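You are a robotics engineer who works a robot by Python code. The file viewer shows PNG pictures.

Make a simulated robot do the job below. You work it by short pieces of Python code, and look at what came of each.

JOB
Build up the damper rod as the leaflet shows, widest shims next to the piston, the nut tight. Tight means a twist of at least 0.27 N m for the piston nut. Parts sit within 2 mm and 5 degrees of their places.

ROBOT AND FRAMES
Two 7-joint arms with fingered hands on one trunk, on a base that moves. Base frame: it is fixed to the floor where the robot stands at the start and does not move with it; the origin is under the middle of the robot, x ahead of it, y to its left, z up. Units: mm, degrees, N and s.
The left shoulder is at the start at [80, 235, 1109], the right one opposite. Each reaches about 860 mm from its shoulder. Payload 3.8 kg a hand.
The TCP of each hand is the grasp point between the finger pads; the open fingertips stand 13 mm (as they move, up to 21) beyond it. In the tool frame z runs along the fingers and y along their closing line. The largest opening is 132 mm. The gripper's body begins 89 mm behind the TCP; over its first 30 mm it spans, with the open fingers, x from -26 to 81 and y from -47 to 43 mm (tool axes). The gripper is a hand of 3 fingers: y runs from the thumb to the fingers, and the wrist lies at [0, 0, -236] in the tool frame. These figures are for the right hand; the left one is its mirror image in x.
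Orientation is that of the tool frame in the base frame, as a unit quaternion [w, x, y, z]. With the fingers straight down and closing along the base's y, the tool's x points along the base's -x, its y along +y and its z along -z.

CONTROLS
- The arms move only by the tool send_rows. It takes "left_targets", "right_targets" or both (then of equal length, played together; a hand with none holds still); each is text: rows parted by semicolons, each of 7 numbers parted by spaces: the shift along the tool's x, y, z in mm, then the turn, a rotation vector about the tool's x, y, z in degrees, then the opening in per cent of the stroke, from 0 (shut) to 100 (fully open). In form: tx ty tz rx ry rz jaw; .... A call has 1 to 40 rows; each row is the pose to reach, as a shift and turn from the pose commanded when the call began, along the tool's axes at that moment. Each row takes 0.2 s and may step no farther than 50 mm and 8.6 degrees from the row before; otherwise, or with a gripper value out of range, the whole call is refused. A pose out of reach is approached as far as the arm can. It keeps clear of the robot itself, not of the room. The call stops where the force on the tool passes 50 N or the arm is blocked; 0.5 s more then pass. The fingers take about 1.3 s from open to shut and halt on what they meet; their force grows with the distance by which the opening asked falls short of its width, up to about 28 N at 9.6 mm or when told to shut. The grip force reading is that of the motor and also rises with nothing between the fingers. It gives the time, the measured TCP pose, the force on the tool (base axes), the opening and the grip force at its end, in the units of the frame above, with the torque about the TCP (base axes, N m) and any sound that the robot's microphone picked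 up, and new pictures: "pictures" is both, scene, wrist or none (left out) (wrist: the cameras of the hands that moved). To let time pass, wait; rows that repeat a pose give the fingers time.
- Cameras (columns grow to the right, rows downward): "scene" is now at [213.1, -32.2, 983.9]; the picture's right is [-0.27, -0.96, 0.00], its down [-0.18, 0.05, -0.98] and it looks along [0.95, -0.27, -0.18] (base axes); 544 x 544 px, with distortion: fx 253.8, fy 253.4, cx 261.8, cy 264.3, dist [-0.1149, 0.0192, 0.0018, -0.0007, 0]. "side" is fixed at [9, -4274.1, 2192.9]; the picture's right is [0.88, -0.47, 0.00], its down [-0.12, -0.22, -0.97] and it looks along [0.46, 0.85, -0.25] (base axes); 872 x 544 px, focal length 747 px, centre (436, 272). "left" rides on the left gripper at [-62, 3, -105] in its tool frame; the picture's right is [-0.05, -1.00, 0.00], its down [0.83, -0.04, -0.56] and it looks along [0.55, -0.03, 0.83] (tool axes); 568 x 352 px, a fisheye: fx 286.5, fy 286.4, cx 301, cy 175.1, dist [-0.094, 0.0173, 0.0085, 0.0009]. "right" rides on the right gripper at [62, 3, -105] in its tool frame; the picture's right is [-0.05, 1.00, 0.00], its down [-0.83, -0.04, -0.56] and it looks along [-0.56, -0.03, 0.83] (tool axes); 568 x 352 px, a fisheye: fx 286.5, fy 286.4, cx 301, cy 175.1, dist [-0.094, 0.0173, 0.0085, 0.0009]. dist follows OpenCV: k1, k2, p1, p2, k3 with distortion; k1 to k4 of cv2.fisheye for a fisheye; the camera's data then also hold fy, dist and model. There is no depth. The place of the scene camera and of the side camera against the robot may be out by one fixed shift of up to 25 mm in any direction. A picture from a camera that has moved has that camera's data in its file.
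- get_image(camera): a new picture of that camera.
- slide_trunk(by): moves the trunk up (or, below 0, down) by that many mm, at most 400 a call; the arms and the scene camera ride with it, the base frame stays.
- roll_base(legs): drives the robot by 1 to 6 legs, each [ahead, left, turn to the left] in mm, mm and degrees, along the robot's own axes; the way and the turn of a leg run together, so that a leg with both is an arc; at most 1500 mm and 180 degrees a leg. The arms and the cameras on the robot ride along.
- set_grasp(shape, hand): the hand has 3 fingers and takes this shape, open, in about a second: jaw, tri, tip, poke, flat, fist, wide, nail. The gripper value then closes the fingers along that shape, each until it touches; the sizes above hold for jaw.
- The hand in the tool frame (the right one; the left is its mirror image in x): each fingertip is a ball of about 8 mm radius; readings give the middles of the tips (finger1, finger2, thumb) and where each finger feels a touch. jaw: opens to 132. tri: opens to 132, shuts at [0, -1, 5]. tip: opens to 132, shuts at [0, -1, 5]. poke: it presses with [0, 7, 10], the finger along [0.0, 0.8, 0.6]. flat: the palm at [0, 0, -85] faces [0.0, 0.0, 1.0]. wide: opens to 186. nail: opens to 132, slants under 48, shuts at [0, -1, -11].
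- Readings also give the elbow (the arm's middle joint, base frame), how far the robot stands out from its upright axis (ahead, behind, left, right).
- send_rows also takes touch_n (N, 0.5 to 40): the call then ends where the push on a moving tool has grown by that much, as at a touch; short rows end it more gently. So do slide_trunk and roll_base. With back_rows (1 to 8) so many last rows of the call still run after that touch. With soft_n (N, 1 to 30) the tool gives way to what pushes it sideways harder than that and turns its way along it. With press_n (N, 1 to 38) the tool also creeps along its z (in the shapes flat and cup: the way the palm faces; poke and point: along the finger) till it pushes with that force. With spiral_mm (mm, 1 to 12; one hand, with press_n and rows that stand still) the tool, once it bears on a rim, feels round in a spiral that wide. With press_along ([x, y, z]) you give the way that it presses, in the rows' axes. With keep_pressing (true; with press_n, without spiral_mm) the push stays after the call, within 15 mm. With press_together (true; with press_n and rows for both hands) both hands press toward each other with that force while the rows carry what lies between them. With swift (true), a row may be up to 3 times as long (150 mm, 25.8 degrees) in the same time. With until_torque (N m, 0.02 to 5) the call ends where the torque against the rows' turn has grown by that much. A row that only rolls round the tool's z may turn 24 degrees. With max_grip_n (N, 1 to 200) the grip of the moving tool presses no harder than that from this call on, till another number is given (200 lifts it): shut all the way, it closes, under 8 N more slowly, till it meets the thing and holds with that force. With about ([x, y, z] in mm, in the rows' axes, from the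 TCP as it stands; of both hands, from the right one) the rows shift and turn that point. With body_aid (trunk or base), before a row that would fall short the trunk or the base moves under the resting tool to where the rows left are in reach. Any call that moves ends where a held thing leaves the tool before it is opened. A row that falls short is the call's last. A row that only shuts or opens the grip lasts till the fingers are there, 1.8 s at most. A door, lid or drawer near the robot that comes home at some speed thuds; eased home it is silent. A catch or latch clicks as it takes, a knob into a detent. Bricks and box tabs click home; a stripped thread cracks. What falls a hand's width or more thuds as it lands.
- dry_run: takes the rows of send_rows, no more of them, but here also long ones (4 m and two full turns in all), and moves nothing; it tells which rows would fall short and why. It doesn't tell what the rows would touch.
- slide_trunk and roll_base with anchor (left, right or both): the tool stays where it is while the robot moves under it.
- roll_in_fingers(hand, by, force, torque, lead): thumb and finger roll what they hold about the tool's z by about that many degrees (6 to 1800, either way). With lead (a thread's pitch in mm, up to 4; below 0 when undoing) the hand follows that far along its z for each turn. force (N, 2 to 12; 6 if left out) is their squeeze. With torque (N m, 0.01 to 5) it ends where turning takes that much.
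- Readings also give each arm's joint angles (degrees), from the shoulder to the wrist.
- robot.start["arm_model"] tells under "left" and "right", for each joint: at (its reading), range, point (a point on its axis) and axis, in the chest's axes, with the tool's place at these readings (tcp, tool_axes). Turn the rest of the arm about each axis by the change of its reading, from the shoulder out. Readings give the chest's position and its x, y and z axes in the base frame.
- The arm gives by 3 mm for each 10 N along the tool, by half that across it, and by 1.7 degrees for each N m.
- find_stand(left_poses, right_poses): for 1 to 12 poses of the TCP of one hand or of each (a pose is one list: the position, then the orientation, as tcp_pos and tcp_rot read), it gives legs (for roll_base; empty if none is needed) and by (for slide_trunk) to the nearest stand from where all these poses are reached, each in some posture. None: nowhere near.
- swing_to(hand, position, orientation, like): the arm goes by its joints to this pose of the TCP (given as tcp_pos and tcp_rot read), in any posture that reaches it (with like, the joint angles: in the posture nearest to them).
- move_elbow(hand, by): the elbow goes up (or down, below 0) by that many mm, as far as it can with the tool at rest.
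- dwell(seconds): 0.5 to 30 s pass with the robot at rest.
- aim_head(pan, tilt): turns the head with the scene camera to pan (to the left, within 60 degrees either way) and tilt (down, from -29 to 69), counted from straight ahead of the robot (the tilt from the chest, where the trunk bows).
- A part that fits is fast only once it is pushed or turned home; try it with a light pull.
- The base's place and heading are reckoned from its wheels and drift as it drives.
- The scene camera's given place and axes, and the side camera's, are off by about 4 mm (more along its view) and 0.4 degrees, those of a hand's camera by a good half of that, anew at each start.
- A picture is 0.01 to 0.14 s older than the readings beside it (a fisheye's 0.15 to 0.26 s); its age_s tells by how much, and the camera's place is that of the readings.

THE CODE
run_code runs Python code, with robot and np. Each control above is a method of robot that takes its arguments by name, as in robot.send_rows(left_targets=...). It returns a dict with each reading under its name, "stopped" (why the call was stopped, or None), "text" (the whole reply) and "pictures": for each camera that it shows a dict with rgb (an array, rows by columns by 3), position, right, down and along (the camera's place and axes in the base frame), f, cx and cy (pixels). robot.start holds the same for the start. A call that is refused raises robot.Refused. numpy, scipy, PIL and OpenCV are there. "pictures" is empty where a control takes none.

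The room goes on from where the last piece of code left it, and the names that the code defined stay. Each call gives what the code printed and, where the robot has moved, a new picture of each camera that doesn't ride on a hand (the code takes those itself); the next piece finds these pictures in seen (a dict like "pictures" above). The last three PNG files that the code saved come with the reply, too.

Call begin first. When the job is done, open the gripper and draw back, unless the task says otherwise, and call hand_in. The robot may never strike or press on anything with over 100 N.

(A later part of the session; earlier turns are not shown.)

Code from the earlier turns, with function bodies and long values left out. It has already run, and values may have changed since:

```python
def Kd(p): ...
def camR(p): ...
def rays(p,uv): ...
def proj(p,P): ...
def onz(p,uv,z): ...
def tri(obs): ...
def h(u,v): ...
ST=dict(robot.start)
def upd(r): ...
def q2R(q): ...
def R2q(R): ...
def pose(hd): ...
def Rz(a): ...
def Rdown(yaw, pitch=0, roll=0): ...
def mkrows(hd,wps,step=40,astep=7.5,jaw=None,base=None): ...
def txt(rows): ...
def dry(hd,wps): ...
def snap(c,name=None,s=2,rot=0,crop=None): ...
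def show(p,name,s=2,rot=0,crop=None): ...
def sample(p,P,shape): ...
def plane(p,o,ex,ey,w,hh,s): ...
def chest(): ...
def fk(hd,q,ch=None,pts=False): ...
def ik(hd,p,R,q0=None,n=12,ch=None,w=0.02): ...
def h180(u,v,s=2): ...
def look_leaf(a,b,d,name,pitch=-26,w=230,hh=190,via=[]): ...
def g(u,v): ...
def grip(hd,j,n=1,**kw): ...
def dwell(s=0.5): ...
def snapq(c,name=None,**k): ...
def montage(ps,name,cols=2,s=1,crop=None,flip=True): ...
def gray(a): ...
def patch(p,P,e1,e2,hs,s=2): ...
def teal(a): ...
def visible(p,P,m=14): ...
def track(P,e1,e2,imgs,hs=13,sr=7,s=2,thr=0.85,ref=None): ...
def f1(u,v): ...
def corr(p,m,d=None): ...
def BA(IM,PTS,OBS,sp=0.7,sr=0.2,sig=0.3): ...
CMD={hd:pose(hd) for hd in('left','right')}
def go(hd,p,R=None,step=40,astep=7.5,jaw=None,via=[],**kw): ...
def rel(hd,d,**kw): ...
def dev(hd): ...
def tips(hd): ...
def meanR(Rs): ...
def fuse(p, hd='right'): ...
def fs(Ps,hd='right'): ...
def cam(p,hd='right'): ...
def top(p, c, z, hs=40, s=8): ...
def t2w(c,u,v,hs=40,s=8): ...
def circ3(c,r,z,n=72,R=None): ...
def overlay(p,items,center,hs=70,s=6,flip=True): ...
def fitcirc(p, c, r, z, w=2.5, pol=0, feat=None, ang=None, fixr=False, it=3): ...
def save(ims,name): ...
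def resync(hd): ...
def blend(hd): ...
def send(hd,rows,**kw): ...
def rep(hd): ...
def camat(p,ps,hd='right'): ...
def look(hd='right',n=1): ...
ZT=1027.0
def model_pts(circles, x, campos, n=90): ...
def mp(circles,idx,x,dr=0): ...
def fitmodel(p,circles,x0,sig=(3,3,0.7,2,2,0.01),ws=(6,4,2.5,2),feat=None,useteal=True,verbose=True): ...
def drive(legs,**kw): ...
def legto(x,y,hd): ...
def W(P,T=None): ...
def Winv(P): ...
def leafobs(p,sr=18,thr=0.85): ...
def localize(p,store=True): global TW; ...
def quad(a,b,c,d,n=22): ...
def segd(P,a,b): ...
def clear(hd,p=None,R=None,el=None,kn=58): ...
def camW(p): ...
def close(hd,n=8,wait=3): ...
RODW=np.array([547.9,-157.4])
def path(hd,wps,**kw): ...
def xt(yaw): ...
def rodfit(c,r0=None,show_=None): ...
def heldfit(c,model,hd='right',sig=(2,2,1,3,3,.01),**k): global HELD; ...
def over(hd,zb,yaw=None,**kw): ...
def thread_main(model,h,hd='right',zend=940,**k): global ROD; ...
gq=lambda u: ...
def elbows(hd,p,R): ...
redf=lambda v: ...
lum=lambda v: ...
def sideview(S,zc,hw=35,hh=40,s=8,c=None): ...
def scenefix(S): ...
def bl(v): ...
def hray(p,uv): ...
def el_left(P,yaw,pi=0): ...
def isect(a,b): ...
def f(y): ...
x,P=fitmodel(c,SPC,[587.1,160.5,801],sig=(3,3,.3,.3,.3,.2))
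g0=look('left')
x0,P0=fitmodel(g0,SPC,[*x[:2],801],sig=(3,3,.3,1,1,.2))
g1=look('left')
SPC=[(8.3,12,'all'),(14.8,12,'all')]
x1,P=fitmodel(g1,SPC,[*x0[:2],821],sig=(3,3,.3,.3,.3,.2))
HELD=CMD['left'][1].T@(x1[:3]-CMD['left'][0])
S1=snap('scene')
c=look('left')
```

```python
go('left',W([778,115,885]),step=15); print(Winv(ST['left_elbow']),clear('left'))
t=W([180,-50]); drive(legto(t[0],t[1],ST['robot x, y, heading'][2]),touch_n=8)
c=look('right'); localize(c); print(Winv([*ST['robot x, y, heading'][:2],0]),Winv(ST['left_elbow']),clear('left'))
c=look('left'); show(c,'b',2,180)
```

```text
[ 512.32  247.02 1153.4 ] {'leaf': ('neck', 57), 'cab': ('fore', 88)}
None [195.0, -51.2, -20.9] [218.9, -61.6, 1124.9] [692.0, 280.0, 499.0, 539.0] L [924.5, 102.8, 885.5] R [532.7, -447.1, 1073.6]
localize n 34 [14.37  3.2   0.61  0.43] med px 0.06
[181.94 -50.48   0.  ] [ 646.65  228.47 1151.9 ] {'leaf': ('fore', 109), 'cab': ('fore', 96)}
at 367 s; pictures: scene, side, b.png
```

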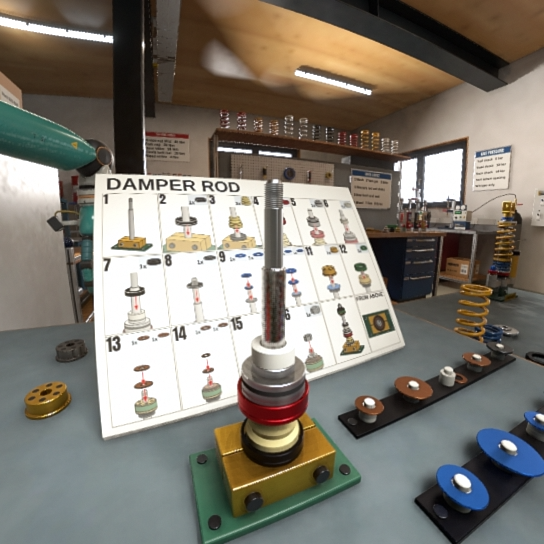

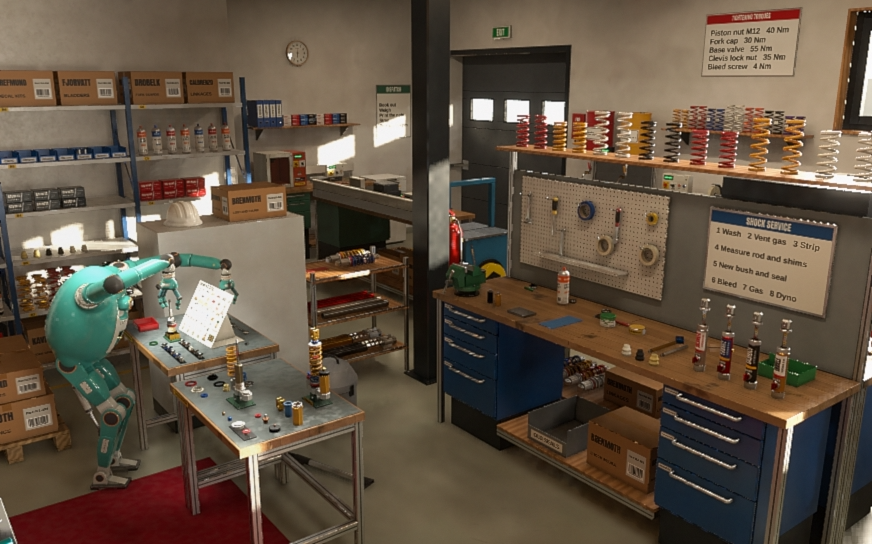

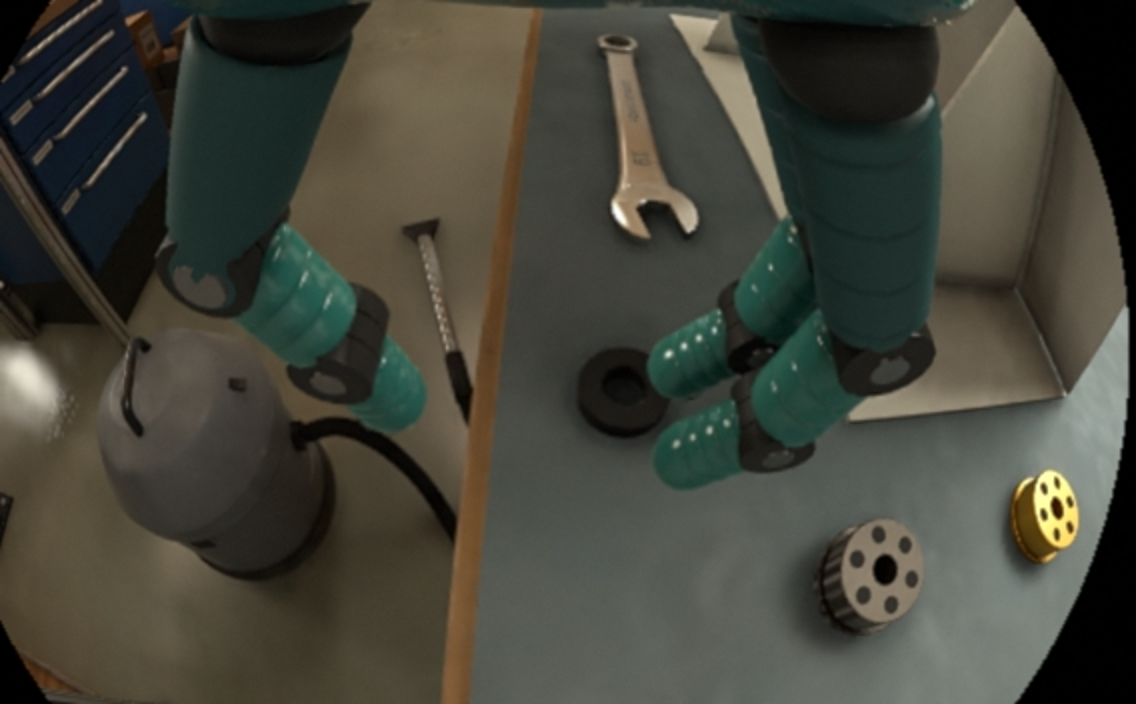

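```python
t=onz(c,h180(624,385),809)[:2]; print(t,Winv([*t,0]))
go('left',[t[0],t[1]+10,860],Rdown(100),step=10,jaw=42,touch_n=4); print(Winv(ST['left_elbow']),clear('left'))
go('left',[t[0],t[1],838],step=8,touch_n=4); print(Winv(ST['left_elbow']),clear('left')); rep('left')
c=look('left',3)
print(fitcirc(c,t,17.5,809,w=4,pol=1,ang=np.arange(200,360,4)),fitcirc(c,t,17.5,801,w=4,pol=1,ang=np.arange(30,170,4)),fitcirc(c,t,8,809,w=3))
im=overlay(c,[],[*t,805],hs=55,s=7); save([im,(255*(im/255.)**0.5).astype(np.uint8)],'a')
```

```text
[904.28  47.53] [892.04  40.67   0.  ]
[ 649.41  215.64 1143.5 ] {'leaf': ('fore', 67), 'cab': ('fore', 109)}
[ 650.22  207.13 1131.2 ] {'leaf': ('fore', 54), 'cab': ('fore', 118)}
left t 370.6 pos [904.5  47.4 838.8] cmd [904.36  47.49 838.27] z [ 0.  0. -1.] yaw 100.0 F [-0.2, 1.1, -0.7] T [-0.01, 0.0, 0.0] w 54.0 gf 0.1 touch None tips [[-12.2, 36.1, 4.7], [12.4, 35.3, 4.4], [0.3, -36.0, 3.8]] q [ 98.  60. -85.  59. -81.  78.  50.]
(array([904.49,  46.89]), np.float64(17.941523358232555), 40, 0.05706768258680661) (array([904.66,  46.75]), np.float64(18.165309114467757), 35, 0.04972793195050329) (array([905.18,  46.86]), np.float64(8.805015939657965), 88, 0.20320629716580196)
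at 371 s; pictures: scene, side, a.png
```

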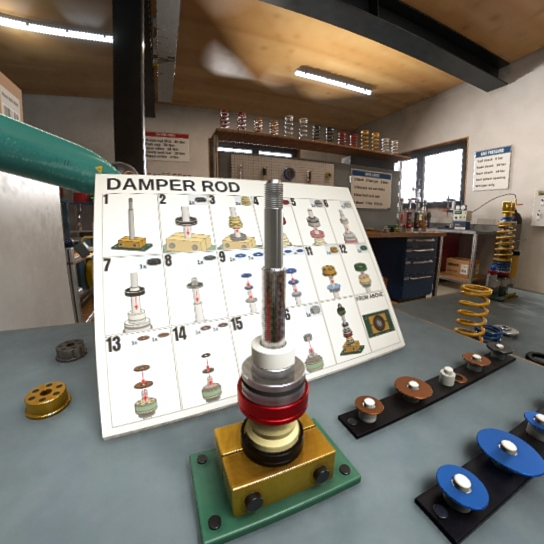

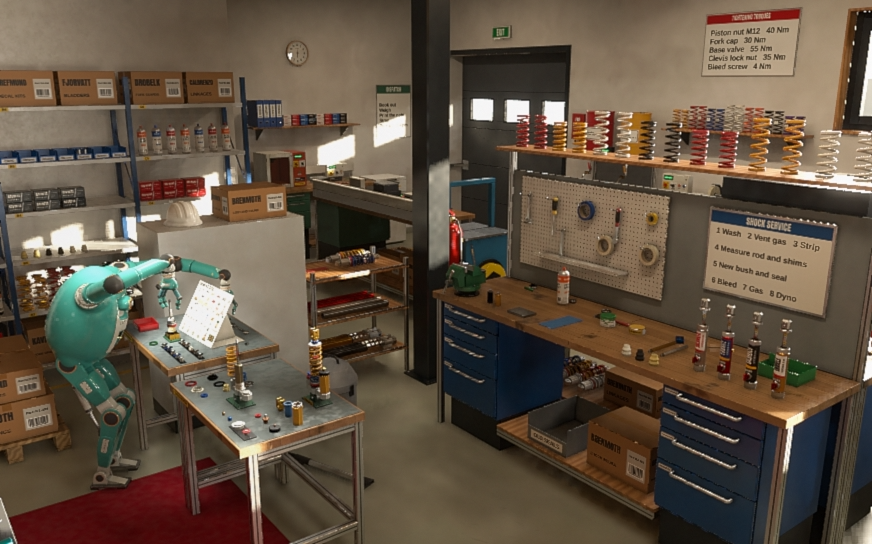

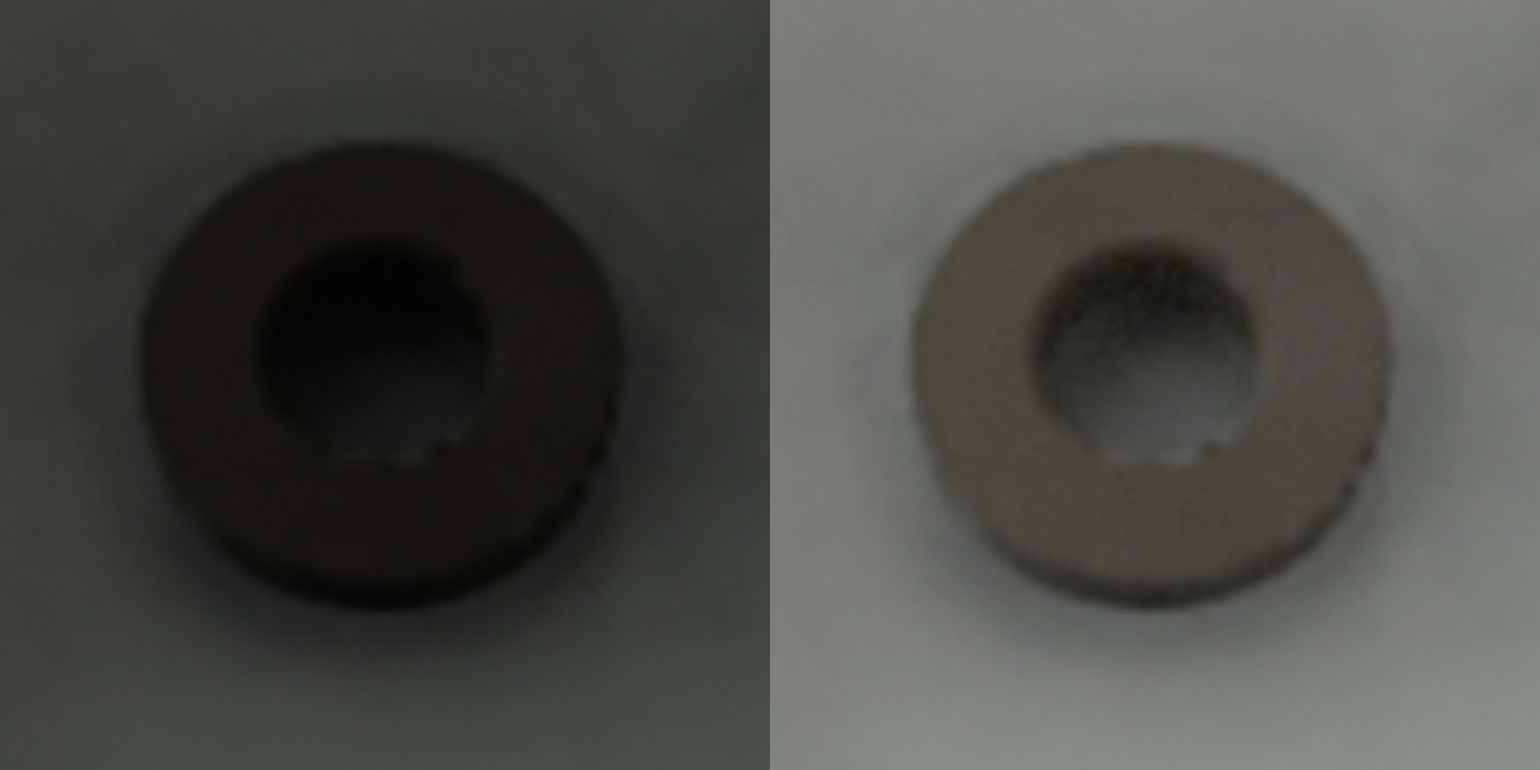

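```python
RING=[(18,8,'far'),(18,0,'near')]
t=np.array([904.55,46.8])
go('left',[*t,820],step=6,touch_n=3,jaw=36)
r=rel('left',[0,0,-9],step=1,touch_n=2); rep('left'); print(clear('left'))
close('left',8)
g0=look('left',2); x0,P0=fitmodel(g0,RING,[*t,801],sig=(3,3,.3,.3,.3,.2))
rel('left',[0,0,15],step=5); rep('left')
g1=look('left',2); x1,P=fitmodel(g1,RING,[*x0[:2],816],sig=(3,3,.5,1,1,.2))
HELD=CMD['left'][1].T@(x1[:3]-CMD['left'][0]); print(HELD)
gam=lambda im:(255*(im/255.)**0.55).astype(np.uint8)
save([gam(overlay(g0,[(P0,(0,255,0))],g0['tcp'][0],hs=70,s=5)),gam(overlay(g1,[(P,(0,255,0))],g1['tcp'][0],hs=70,s=5))],'b')
```

```text
STOPPED: stopped in row 8 (left hand): the force on the tool changed by as much as was asked; the commanded pose now lies on the row's line, as far along as th
left t 374.5 pos [904.3  48.6 815.6] cmd [904.3  48.6 815.6] z [ 0.  0. -1.] yaw 100.0 F [-0.4, -0.4, 0.2] T [0.01, 0.0, -0.01] w 48.2 gf 0.1 touch None tips [[-13.1, 32.0, 5.2], [12.0, 32.7, 5.7], [0.5, -32.7, 3.7]] q [ 96.  59. -85.  58. -81.  76.  50.]
{'leaf': ('fore', 51), 'cab': ('fore', 119)}
left t 377.8 pos [902.9  46.6 814.8] cmd [904.3  48.6 815.6] z [ 0.  0. -1.] yaw 100.0 F [0.4, 0.8, 1.4] T [0.02, -0.02, 0.0] w 29.6 gf 8.4 touch [[-8.9, 17.7, 6.5], [9.1, 16.6, 6.1], [0.1, -16.9, 5.7]] tips [[-12.3, 22.9, 5.0], [12.2, 21.6, 4.9], [0.2, -22.7, 4.0]] q [ 96.  59. -85.  58. -81.  76.  50.]
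fit [903.41  47.62 800.99   0.01   0.02  -0.01] n 58 / 87 med 0.07 inl 0.98
left t 379.2 pos [903.1  47.2 830.5] cmd [903.7   47.9  830.55] z [ 0. -0. -1.] yaw 100.0 F [-0.2, -0.5, 0.0] T [0.0, -0.03, 0.01] w 29.5 gf 8.0 touch [[-9.6, 16.8, 6.0], [9.2, 16.1, 6.0], [0.2, -17.6, 7.3]] tips [[-11.8, 22.8, 3.4], [12.2, 21.6, 4.9], [0.2, -22.7, 4.0]] q [ 98.  60. -84.  59. -81.  77.  50.]
fit [902.68  47.07 815.88   0.05   0.7   -0.12] n 62 / 87 med 0.14 inl 1.00
[ 0.63  1.2  14.67]
at 380 s; pictures: scene, side, b.png
```

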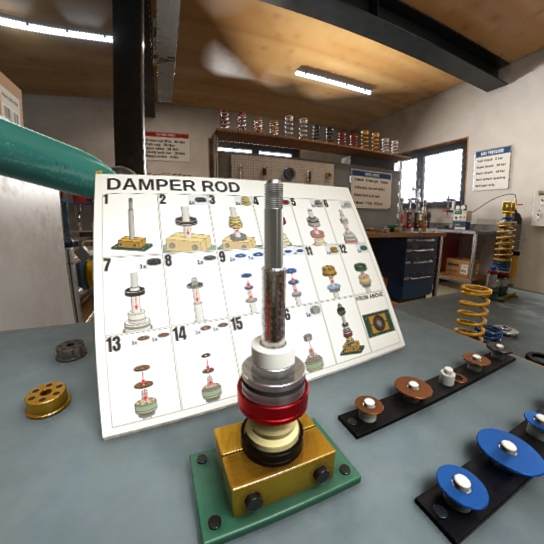

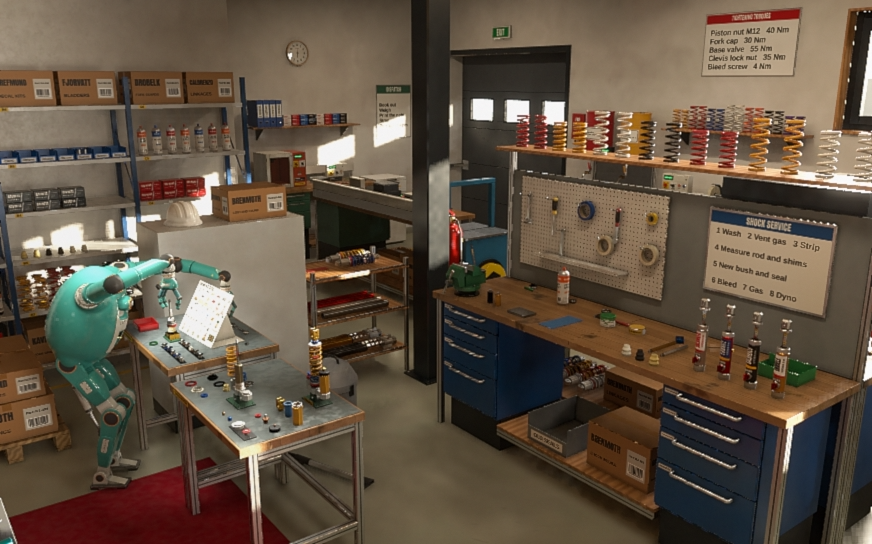

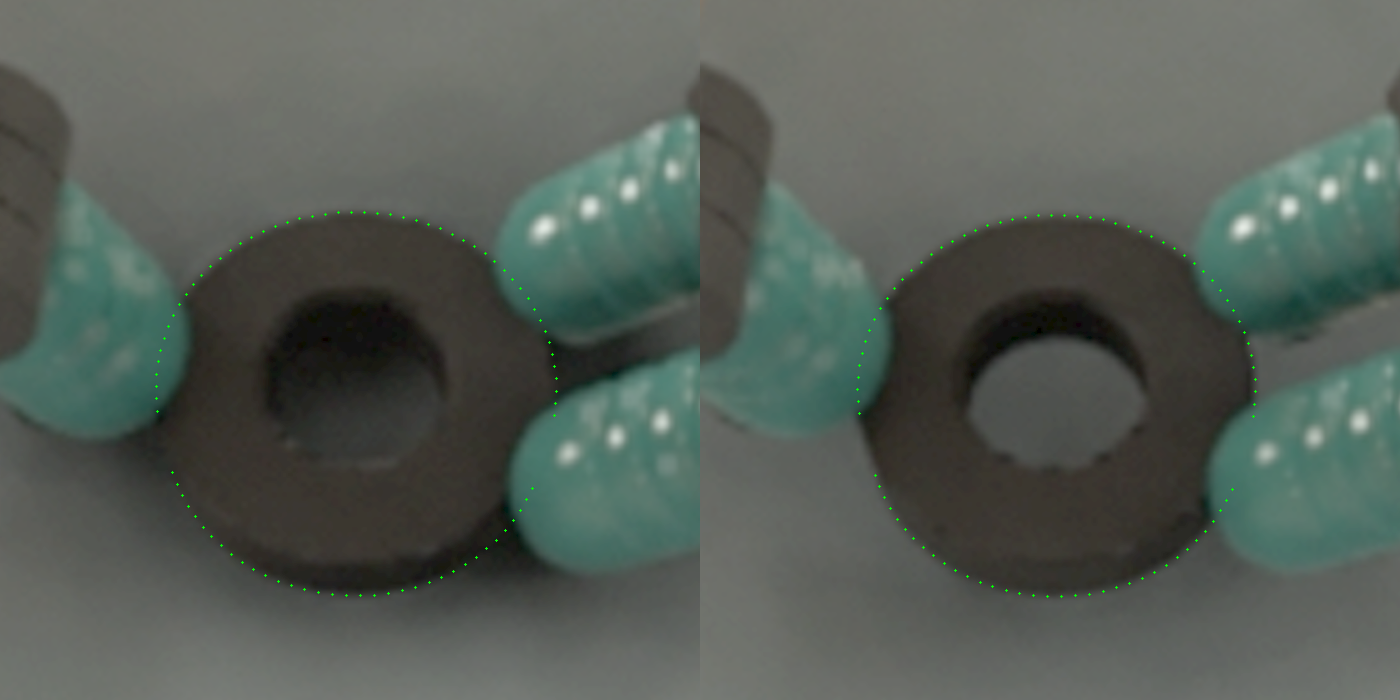

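```python
go('left',W([870,125,830]),step=12); print(Winv(ST['left_elbow']),clear('left'))
ims=[]
for i in range(3):
    c=look('left',2); x,P=heldfit(c,RING,'left',sig=(3,3,.5,1,1,.2)); print(HELD,ST['left_grip_width'],ST['left_fingertips']); ims.append(gam(overlay(c,[(P,(0,255,0))],c['tcp'][0],hs=55,s=5))); r=dwell(6); print(r.get('left_touch'))
save(ims,'b')
```

```text
[ 626.81  280.78 1140.4 ] {'leaf': ('fore', 107), 'cab': ('fore', 41)}
fit [880.69 130.91 815.08   0.01   0.78  -0.15] n 62 / 87 med 0.12 inl 1.00
[ 0.7   1.18 14.82] 29.4 [[-11.8, 22.8, 3.4], [12.2, 21.6, 4.9], [0.2, -22.7, 4.0]]
[[-9.4, 17.5, 6.2], [9.4, 16.6, 5.9], [0.5, -15.7, 7.0]]
fit [880.5  130.79 814.99  -0.33   0.61  -0.1 ] n 62 / 88 med 0.13 inl 1.00
[ 0.79  1.39 14.91] 29.5 [[-12.3, 23.6, 4.6], [12.2, 21.6, 4.9], [0.4, -22.0, 4.3]]
[[-9.2, 17.7, 6.5], [8.4, 16.1, 5.9], [-0.1, -15.7, 7.6]]
fit [880.5  130.74 814.9   -0.35   0.6   -0.09] n 62 / 88 med 0.11 inl 1.00
[ 0.84  1.39 15.  ] 29.5 [[-12.3, 23.6, 4.6], [12.2, 21.6, 4.9], [0.4, -22.0, 4.3]]
[[-8.8, 18.6, 6.1], [8.4, 16.5, 6.0], [-0.1, -16.7, 7.7]]
at 401 s; pictures: scene, side, b.png
```

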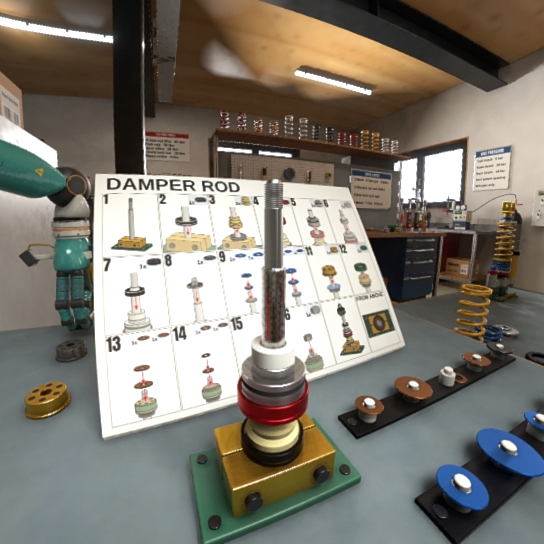

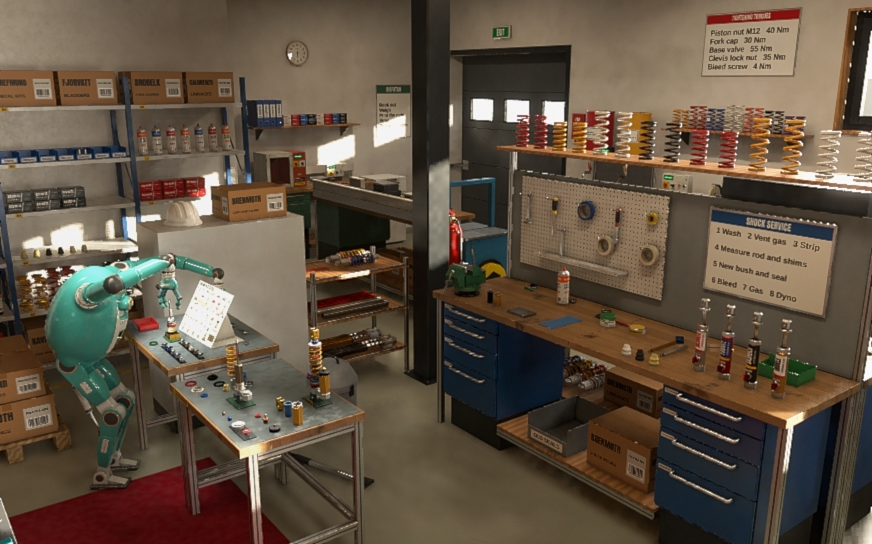

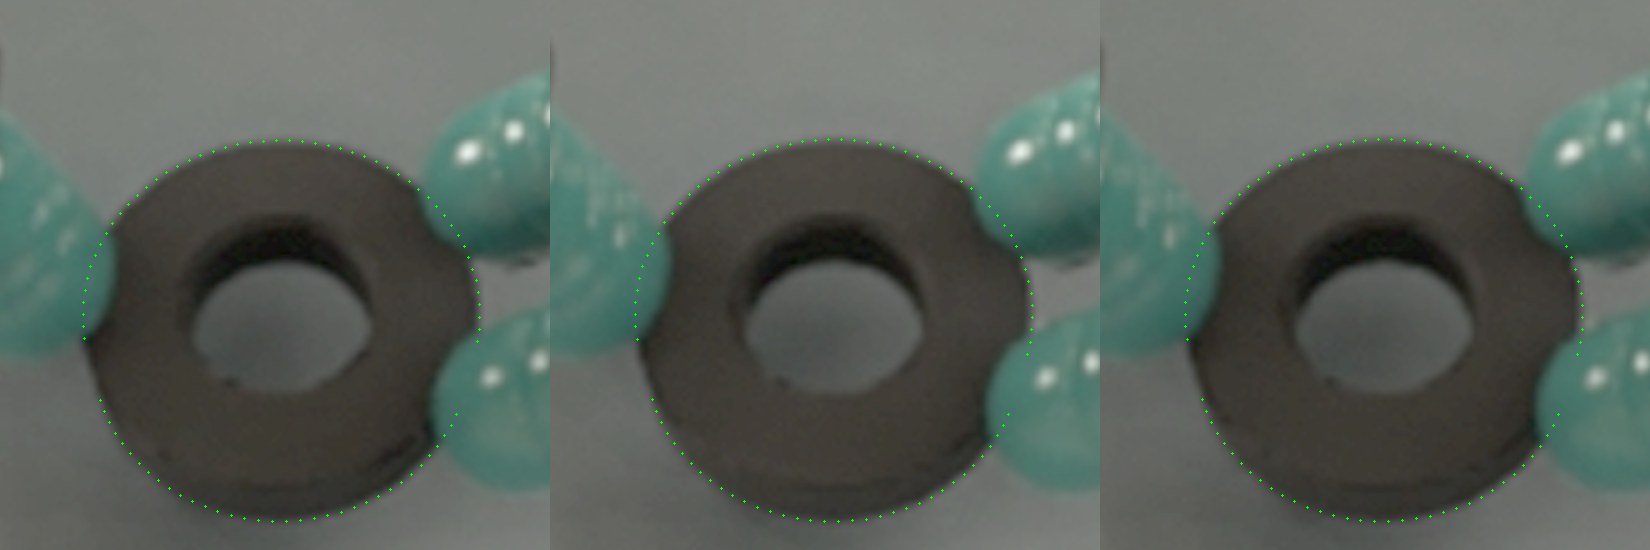

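```python
go('left',W([900,110,865]),step=12); print(Winv(ST['left_elbow']),clear('left'))
t=W([45,-42]); drive(legto(t[0],t[1],ST['robot x, y, heading'][2]),touch_n=8)
c=look('right'); localize(c); ROD=W(RODW); print(Winv([*ST['robot x, y, heading'][:2],0]),Winv(ST['left_elbow']),clear('left')); rep('left')
path('left',[(W([650,115,930]),Rdown(100)),(W([540,0,1065]),Rdown(40))],step=20)
over('left',ZT+20,-15,step=20); rep('left')
RING=[(18,8,'far'),(18,0,'near'),(8.3,0,'far'),(8.3,8,'near')]
print(thread_main(RING,8,'left',sig=(2,2,.5,.7,.7,.2),zend=941))
```

```text
[ 640.24  246.14 1145.2 ] {'leaf': ('fore', 110), 'cab': ('fore', 77)}
stopped in leg 1: the held thing left the tool; the commanded pose is now the measured one [195.2, -51.2, -20.9] [219.3, -61.8, 1124.8] [659.0, 280.0, 516.0, 540.0] L [912.0, 116.4, 863.7] R [533.2, -447.3, 1073.4]
localize n 36 [14.82  3.02  0.61  0.22] med px 0.06
[181.49 -50.33   0.  ] [ 641.19  248.61 1147.  ] {'leaf': ('fore', 111), 'cab': ('fore', 75)}
left t 405.4 pos [911.9 116.4 863.7] cmd [912.  116.4 863.7] z [-0. -0. -1.] yaw 100.0 F [-0.7, -0.4, 0.1] T [-0.04, 0.02, 0.0] w 0.1 gf 8.3 touch None tips [[-12.3, 3.8, 5.1], [12.0, 4.8, 4.2], [0.2, -2.8, 3.5]] q [ 97.  68. -83.  59. -80.  80.  43.]
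STOPPED: stopped in row 4 (left hand): the arm was blocked (forearm on something outside); the commanded pose is now the measured one
check {'leaf': ('neck', 95), 'cab': ('fore', 32)}
Traceback (most recent call last):
  File "code66", line 5, in <module>
    path('left',[(W([650,115,930]),Rdown(100)),(W([540,0,1065]),Rdown(40))],step=20)
    ~~~~^^^^^^^^^^^^^^^^^^^^^^^^^^^^^^^^^^^^^^^^^^^^^^^^^^^^^^^^^^^^^^^^^^^^^^^^^^^^
  File "code38", line 7, in path
    if r['stopped']: raise Exception('stopped')
                     ^^^^^^^^^^^^^^^^^^^^^^^^^^
Exception: stopped
at 406 s; pictures: scene, side
```

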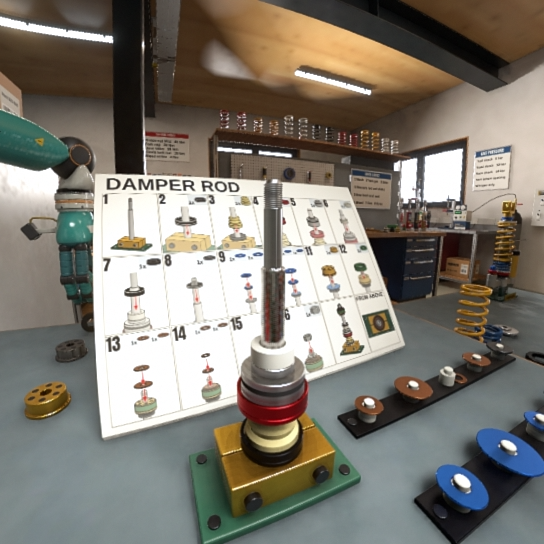

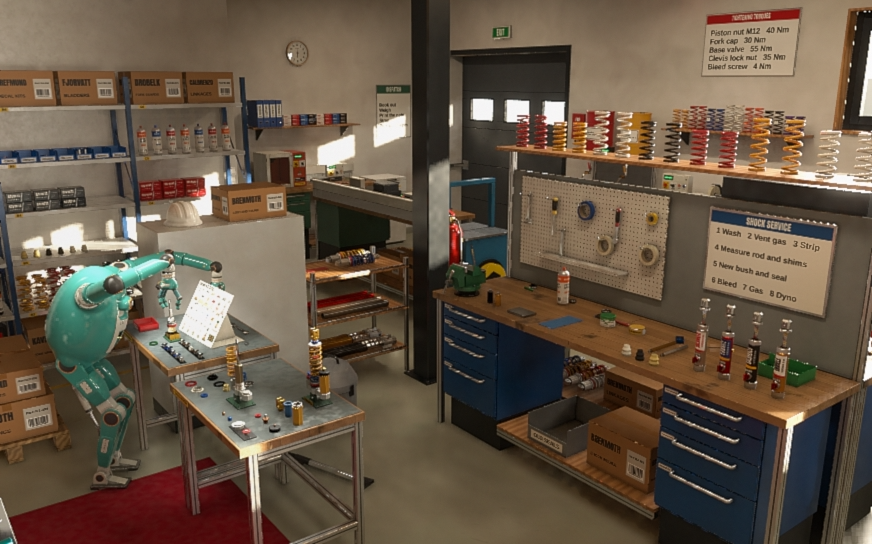

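```python
print(ST['text']); print(Winv(ST['left_elbow']),Winv(ST['left_tcp_pos']))
class Halt(Exception): pass
_drive=drive
def drive(legs,**kw):
    r=_drive(legs,**kw)
    if r['stopped']: raise Halt(r['stopped'])
    return r
go('left',W([890,105,890]),step=10,jaw=80); rep('left'); print(Winv(ST['left_elbow']),clear('left'))
c=look('left'); show(c,'a',2,180)
```

```text
time: 406.5
left_tcp_pos: [871.5, 114.3, 875.1]
left_tcp_rot: [-0.003, 0.765, -0.644, 0.0]
left_force: [0.5, 0.3, 0.1]
left_ft_torque: [-0.02, -0.03, -0.01]
left_grip_width: 0.1
left_finger_force: 7.8
left_shape: jaw
left_fingertips: [[-12.3, 3.8, 5.1], [12.0, 4.8, 4.2], [0.2, -2.8, 3.5]]
left_joint angles: [97.4, 75.3, -82.3, 75.5, -80.7, 79.5, 51.8]
left_elbow: [633.4, 292.8, 1160.2]
right_tcp_pos: [533.2, -448.2, 1072.7]
right_tcp_rot: [0.0, -0.341, 0.94, 0.0]
right_force: [-0.2, 0.8, -0.2]
right_ft_torque: [-0.03, -0.01, 0.0]
right_grip_width: 63.0
right_finger_force: 0.0
right_shape: jaw
right_fingertips: [[11.6, 38.6, 4.7], [-11.8, 39.2, 6.2], [-0.4, -40.4, 5.4]]
right_joint angles: [122.4, 80.7, -76.9, 105.8, -67.2, 98.8, 83.3]
right_elbow: [272.4, -583.3, 1255.2]
left joints allow a turn about the tool's z of: [220.0, -120.0]
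the left forearm leant on something, up to 19 N
trunk travel left (down, up): [-422.0, 60.0]
robot x, y, heading: [195.2, -51.2, -20.9]
stands out: [621.0, 280.0, 545.0, 540.0]
chest position: [218.4, -62.1, 1124.1]
chest axes: [[0.8745, -0.3338, -0.352], [0.3568, 0.9342, 0.0004], [0.3287, -0.126, 0.936]]
head pan, tilt: [9.9, 9.9]
stops so far: 2
stopped in row 4 (left hand): the arm was blocked (forearm on something outside); the commanded pose is now the measured one
[ 623.31  289.01 1160.2 ] [859.51 107.99 875.1 ]
left t 407.7 pos [901.2 111.9 888.8] cmd [901.61 111.76 889.4 ] z [ 0.  0. -1.] yaw 99.8 F [0.3, 0.4, -0.2] T [0.01, -0.01, -0.01] w 103.6 gf 0.1 touch None tips [[-12.0, 61.4, 4.8], [12.4, 60.1, 5.7], [0.1, -61.7, 4.2]] q [ 99.  70. -82.  64. -80.  83.  46.]
[ 637.28  257.76 1156.8 ] {'leaf': ('fore', 113), 'cab': ('fore', 65)}
at 408 s; pictures: scene, side, a.png
```

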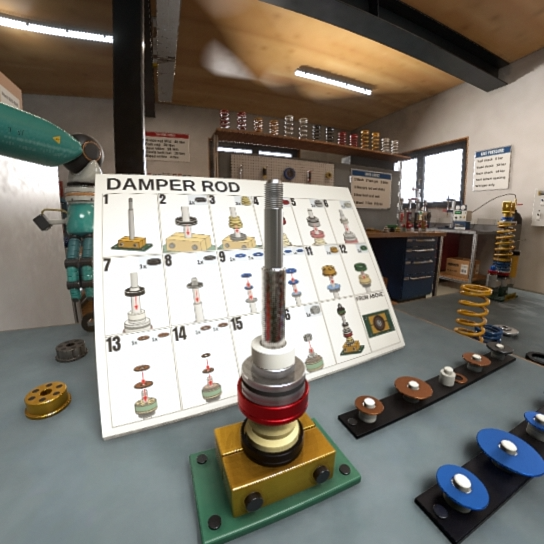

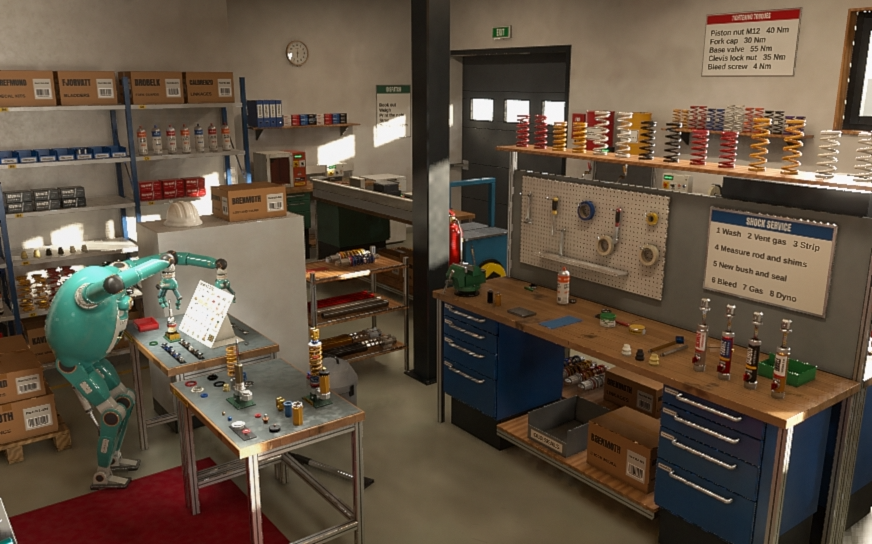

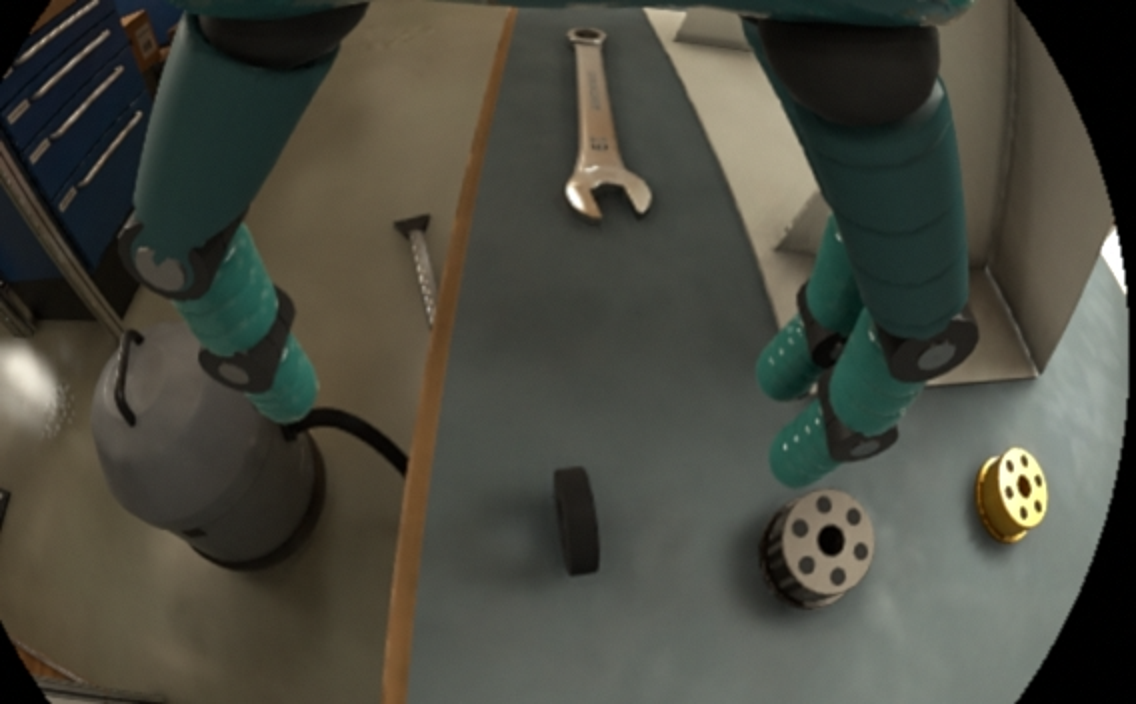

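```python
for uv in [(570,480),(583,562),(577,520)]: print(onz(c,h180(*uv),825))
rp=onz(c,h180(577,520),819); rw=Winv(rp); print(rw)
t=W([165,-72]); drive(legto(t[0],t[1],ST['robot x, y, heading'][2]),touch_n=8)
c=look('right'); localize(c); print(Winv([*ST['robot x, y, heading'][:2],0]),Winv(ST['left_elbow']),clear('left'))
t=W(rw[:2]); go('left',[*t,865],Rdown(104),step=10,jaw=45); rep('left'); print(Winv(ST['left_elbow']),clear('left'))
c=look('left',2); save([gam(overlay(c,[],[*t,819],hs=70,s=5)),gam(top(c,t,830,35,10))],'a'); print(t)
```

```text
[893.49 103.42 825.  ]
[884.05 129.54 825.  ]
[888.62 116.32 825.  ]
[876.6  107.97 819.  ]
None [180.7, -76.2, -21.0] [201.1, -85.4, 1124.1] [673.0, 280.0, 523.0, 541.0] L [885.0, 86.8, 889.2] R [515.2, -472.2, 1073.8]
localize n 34 [13.09  0.62  0.49  1.5 ] med px 0.07
[164.83 -71.63   0.  ] [ 618.22  240.4  1157.7 ] {'leaf': ('fore', 91), 'cab': ('fore', 79)}
left t 411.0 pos [887.2 113.3 863.8] cmd [887.3  112.34 864.4 ] z [-0.   -0.01 -1.  ] yaw 103.8 F [1.1, 0.2, 1.1] T [-0.05, 0.0, 0.0] w 65.6 gf 0.2 touch None tips [[-12.0, 38.7, 4.9], [12.0, 37.4, 4.6], [-0.7, -45.3, 3.8]] q [ 96.  72. -82.  63. -80.  80.  47.]
[ 617.3   250.71 1145.7 ] {'leaf': ('fore', 100), 'cab': ('fore', 69)}
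[887.41 111.39]
at 411 s; pictures: scene, side, a.png
```

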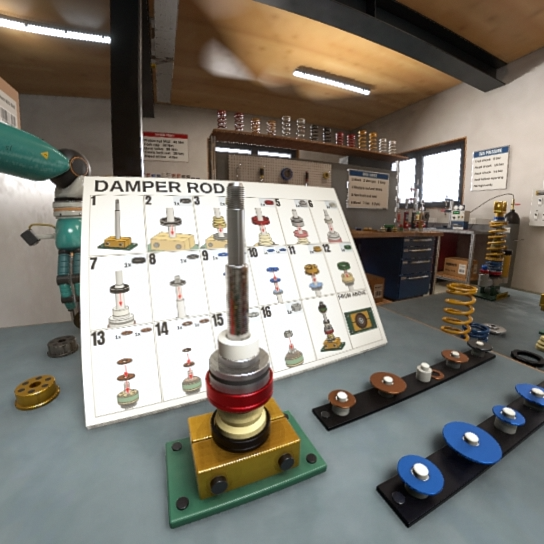

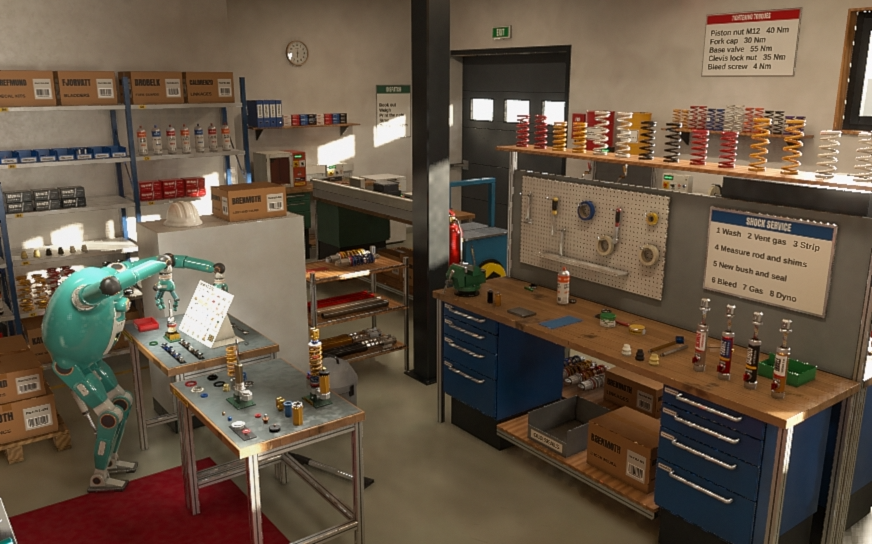

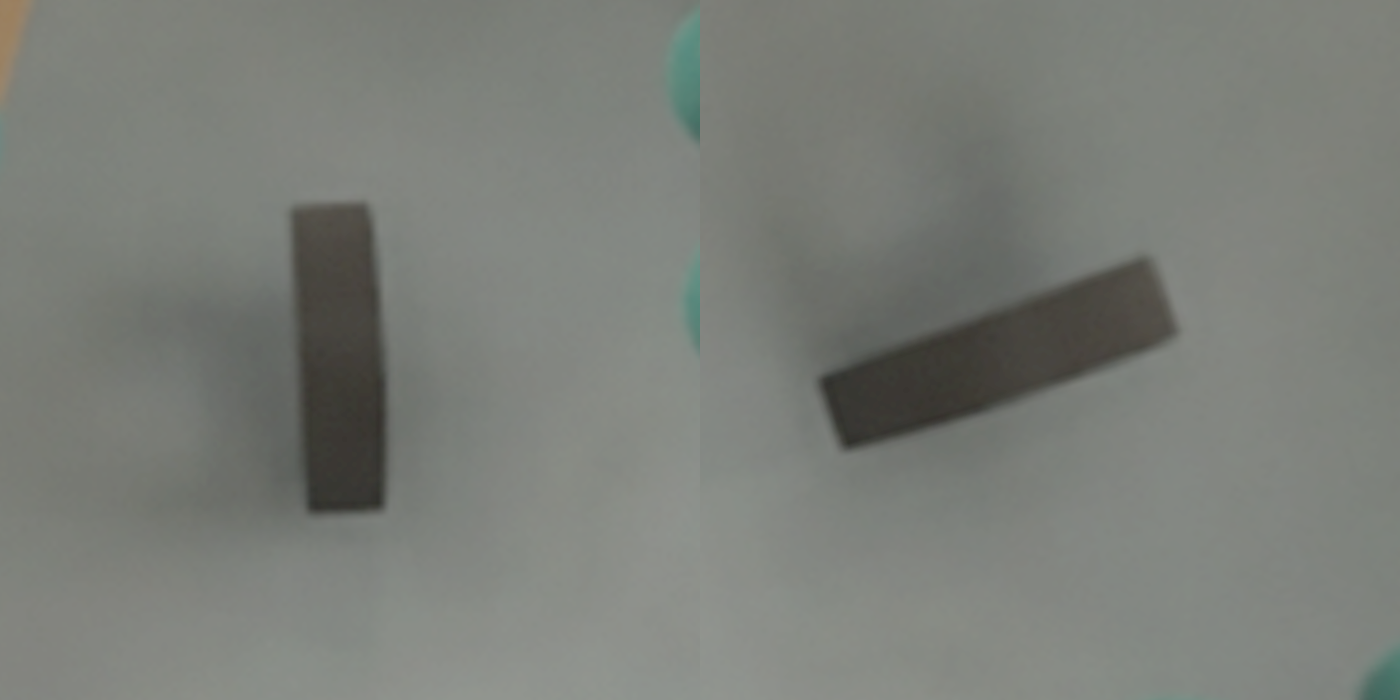

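```python
t=np.array([888.2,112.2])
go('left',[*t,850],Rdown(110),step=8,jaw=30)
r=go('left',[*t,825],step=4,touch_n=2); rep('left'); print(Winv(ST['left_elbow']))
if r['stopped']: raise Halt()
close('left',7,wait=5)
g0=look('left')
rel('left',[0,0,15],step=5); rep('left')
g1=look('left')
save([gam(overlay(g,[],g['tcp'][0],hs=70,s=5)) for g in (g0,g1)],'b')
def g(u,v): return h180(u,v,2.5)
```

```text
left t 414.3 pos [888.4 112.6 824.6] cmd [888.25 112.3  824.9 ] z [-0.  0. -1.] yaw 110.0 F [-0.5, 0.4, -0.3] T [-0.01, -0.01, 0.0] w 39.9 gf 0.0 touch None tips [[-11.6, 27.7, 4.9], [12.1, 26.9, 5.2], [-0.3, -29.2, 4.0]] q [ 92.  69. -82.  61. -80.  76.  53.]
[ 618.15  243.9  1130.6 ]
left t 417.3 pos [888.4 112.7 824.6] cmd [888.25 112.3  824.9 ] z [-0.  0. -1.] yaw 110.0 F [-0.3, 0.4, 0.2] T [-0.01, 0.0, 0.0] w 0.0 gf 4.4 touch [[-12.3, 3.6, 3.9], [11.2, 2.1, 5.3], [2.1, -5.4, 5.0]] tips [[-11.0, 9.5, 4.6], [12.0, 8.2, 6.8], [-0.3, -8.1, 3.6]] q [ 92.  69. -82.  61. -80.  76.  53.]
left t 418.8 pos [888.5 112.2 839.9] cmd [888.3  112.28 839.9 ] z [-0.  0. -1.] yaw 110.0 F [0.0, -0.6, 0.4] T [-0.01, -0.02, 0.0] w 0.0 gf 4.7 touch [[-11.7, 4.4, 3.8], [11.8, 1.9, 5.0], [1.6, -6.2, 3.9]] tips [[-11.0, 9.5, 4.6], [12.0, 8.2, 6.8], [-0.3, -8.1, 3.6]] q [ 94.  70. -82.  62. -80.  78.  53.]
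at 419 s; pictures: scene, side, b.png
```

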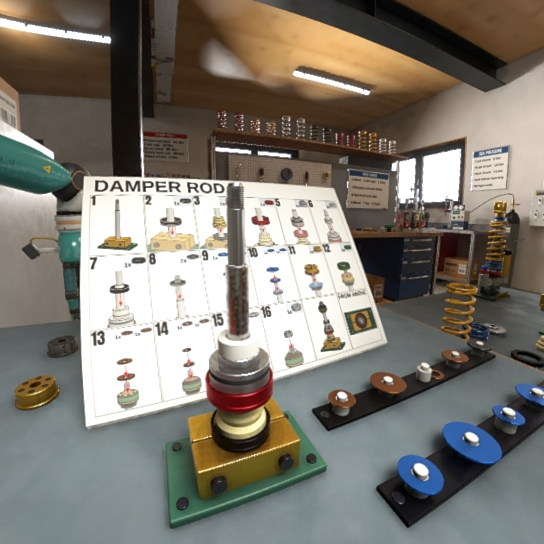

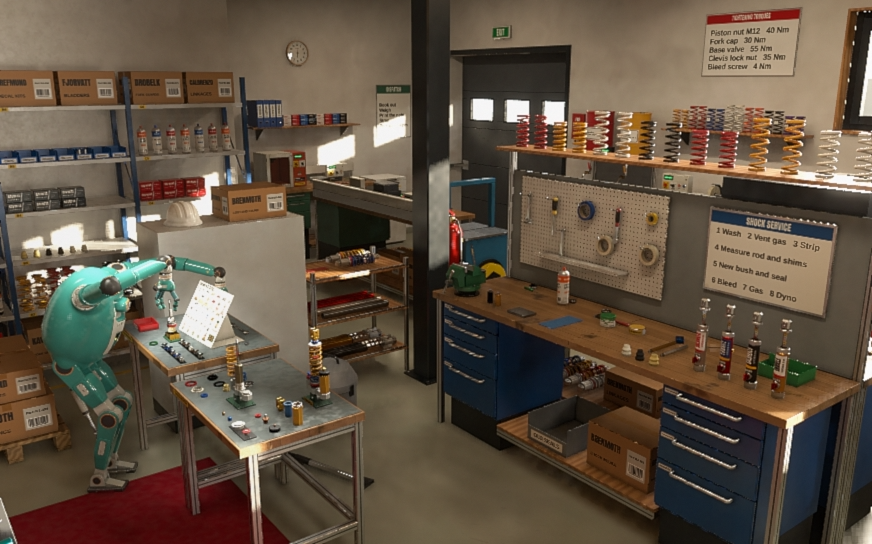

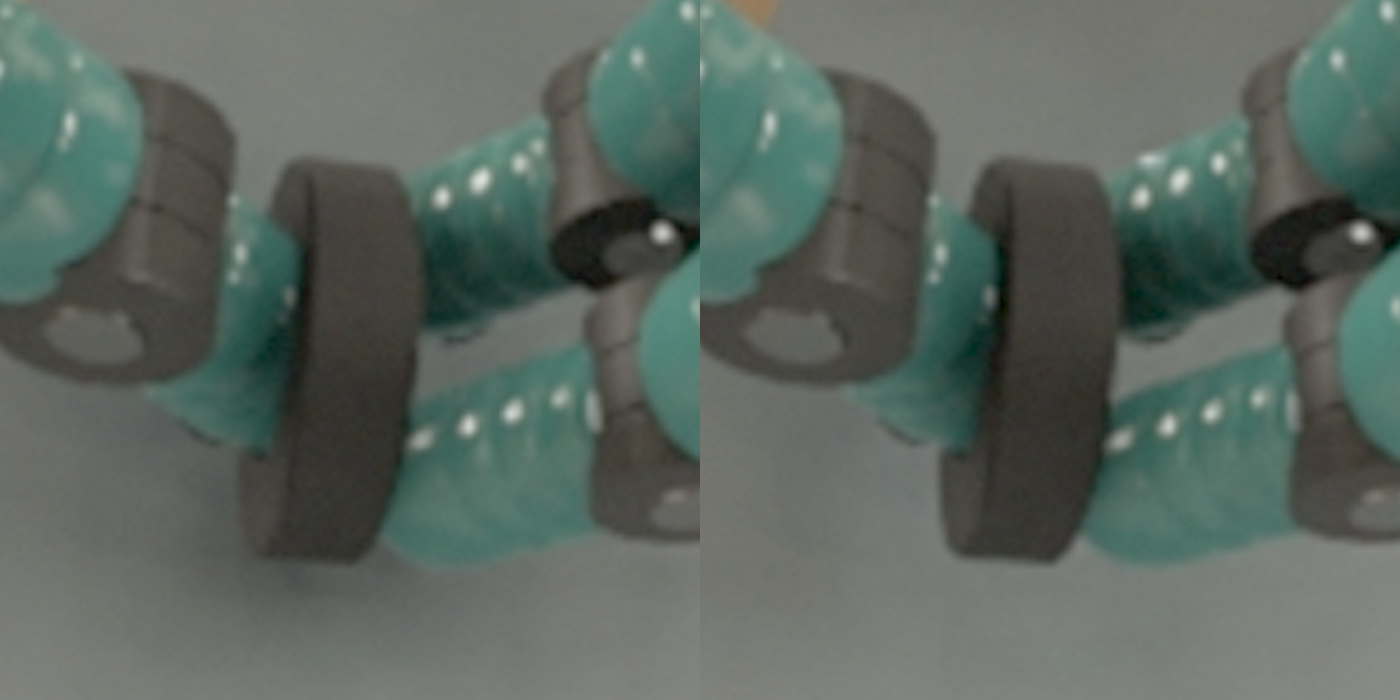

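```python
go('left',W([892,122,870]),step=10); print(Winv(ST['left_elbow']),clear('left'))
t=W([40,-70]); drive(legto(t[0],t[1],ST['robot x, y, heading'][2]),touch_n=8)
c=look('right'); localize(c); ROD=W(RODW); print(Winv([*ST['robot x, y, heading'][:2],0]),Winv(ST['left_elbow']),clear('left')); rep('left')
```

```text
[ 620.41  239.28 1147.4 ] {'leaf': ('fore', 112), 'cab': ('fore', 81)}
None [54.0, -71.1, -21.0] [76.0, -80.6, 1124.7] [651.0, 280.0, 527.0, 540.0] L [774.2, 128.7, 868.7] R [389.4, -466.4, 1073.1]
localize n 36 [12.44  3.59  0.5  -0.39] med px 0.05
[ 42.19 -70.31   0.  ] [ 492.8  241.2 1145. ] {'leaf': ('neck', 62), 'cab': ('fore', 100)}
left t 424.3 pos [773.9 128.7 868.8] cmd [774.2 128.7 868.7] z [-0.  0. -1.] yaw 110.0 F [0.2, -1.1, 0.5] T [0.0, 0.02, 0.02] w 0.1 gf 5.2 touch [[-11.7, 3.4, 4.7], [11.1, 2.2, 3.9], [2.6, -6.2, 3.5]] tips [[-11.0, 9.5, 4.6], [12.0, 7.8, 5.0], [-0.2, -7.3, 3.4]] q [ 96.  70. -81.  57. -80.  81.  49.]
at 424 s; pictures: scene, side
```

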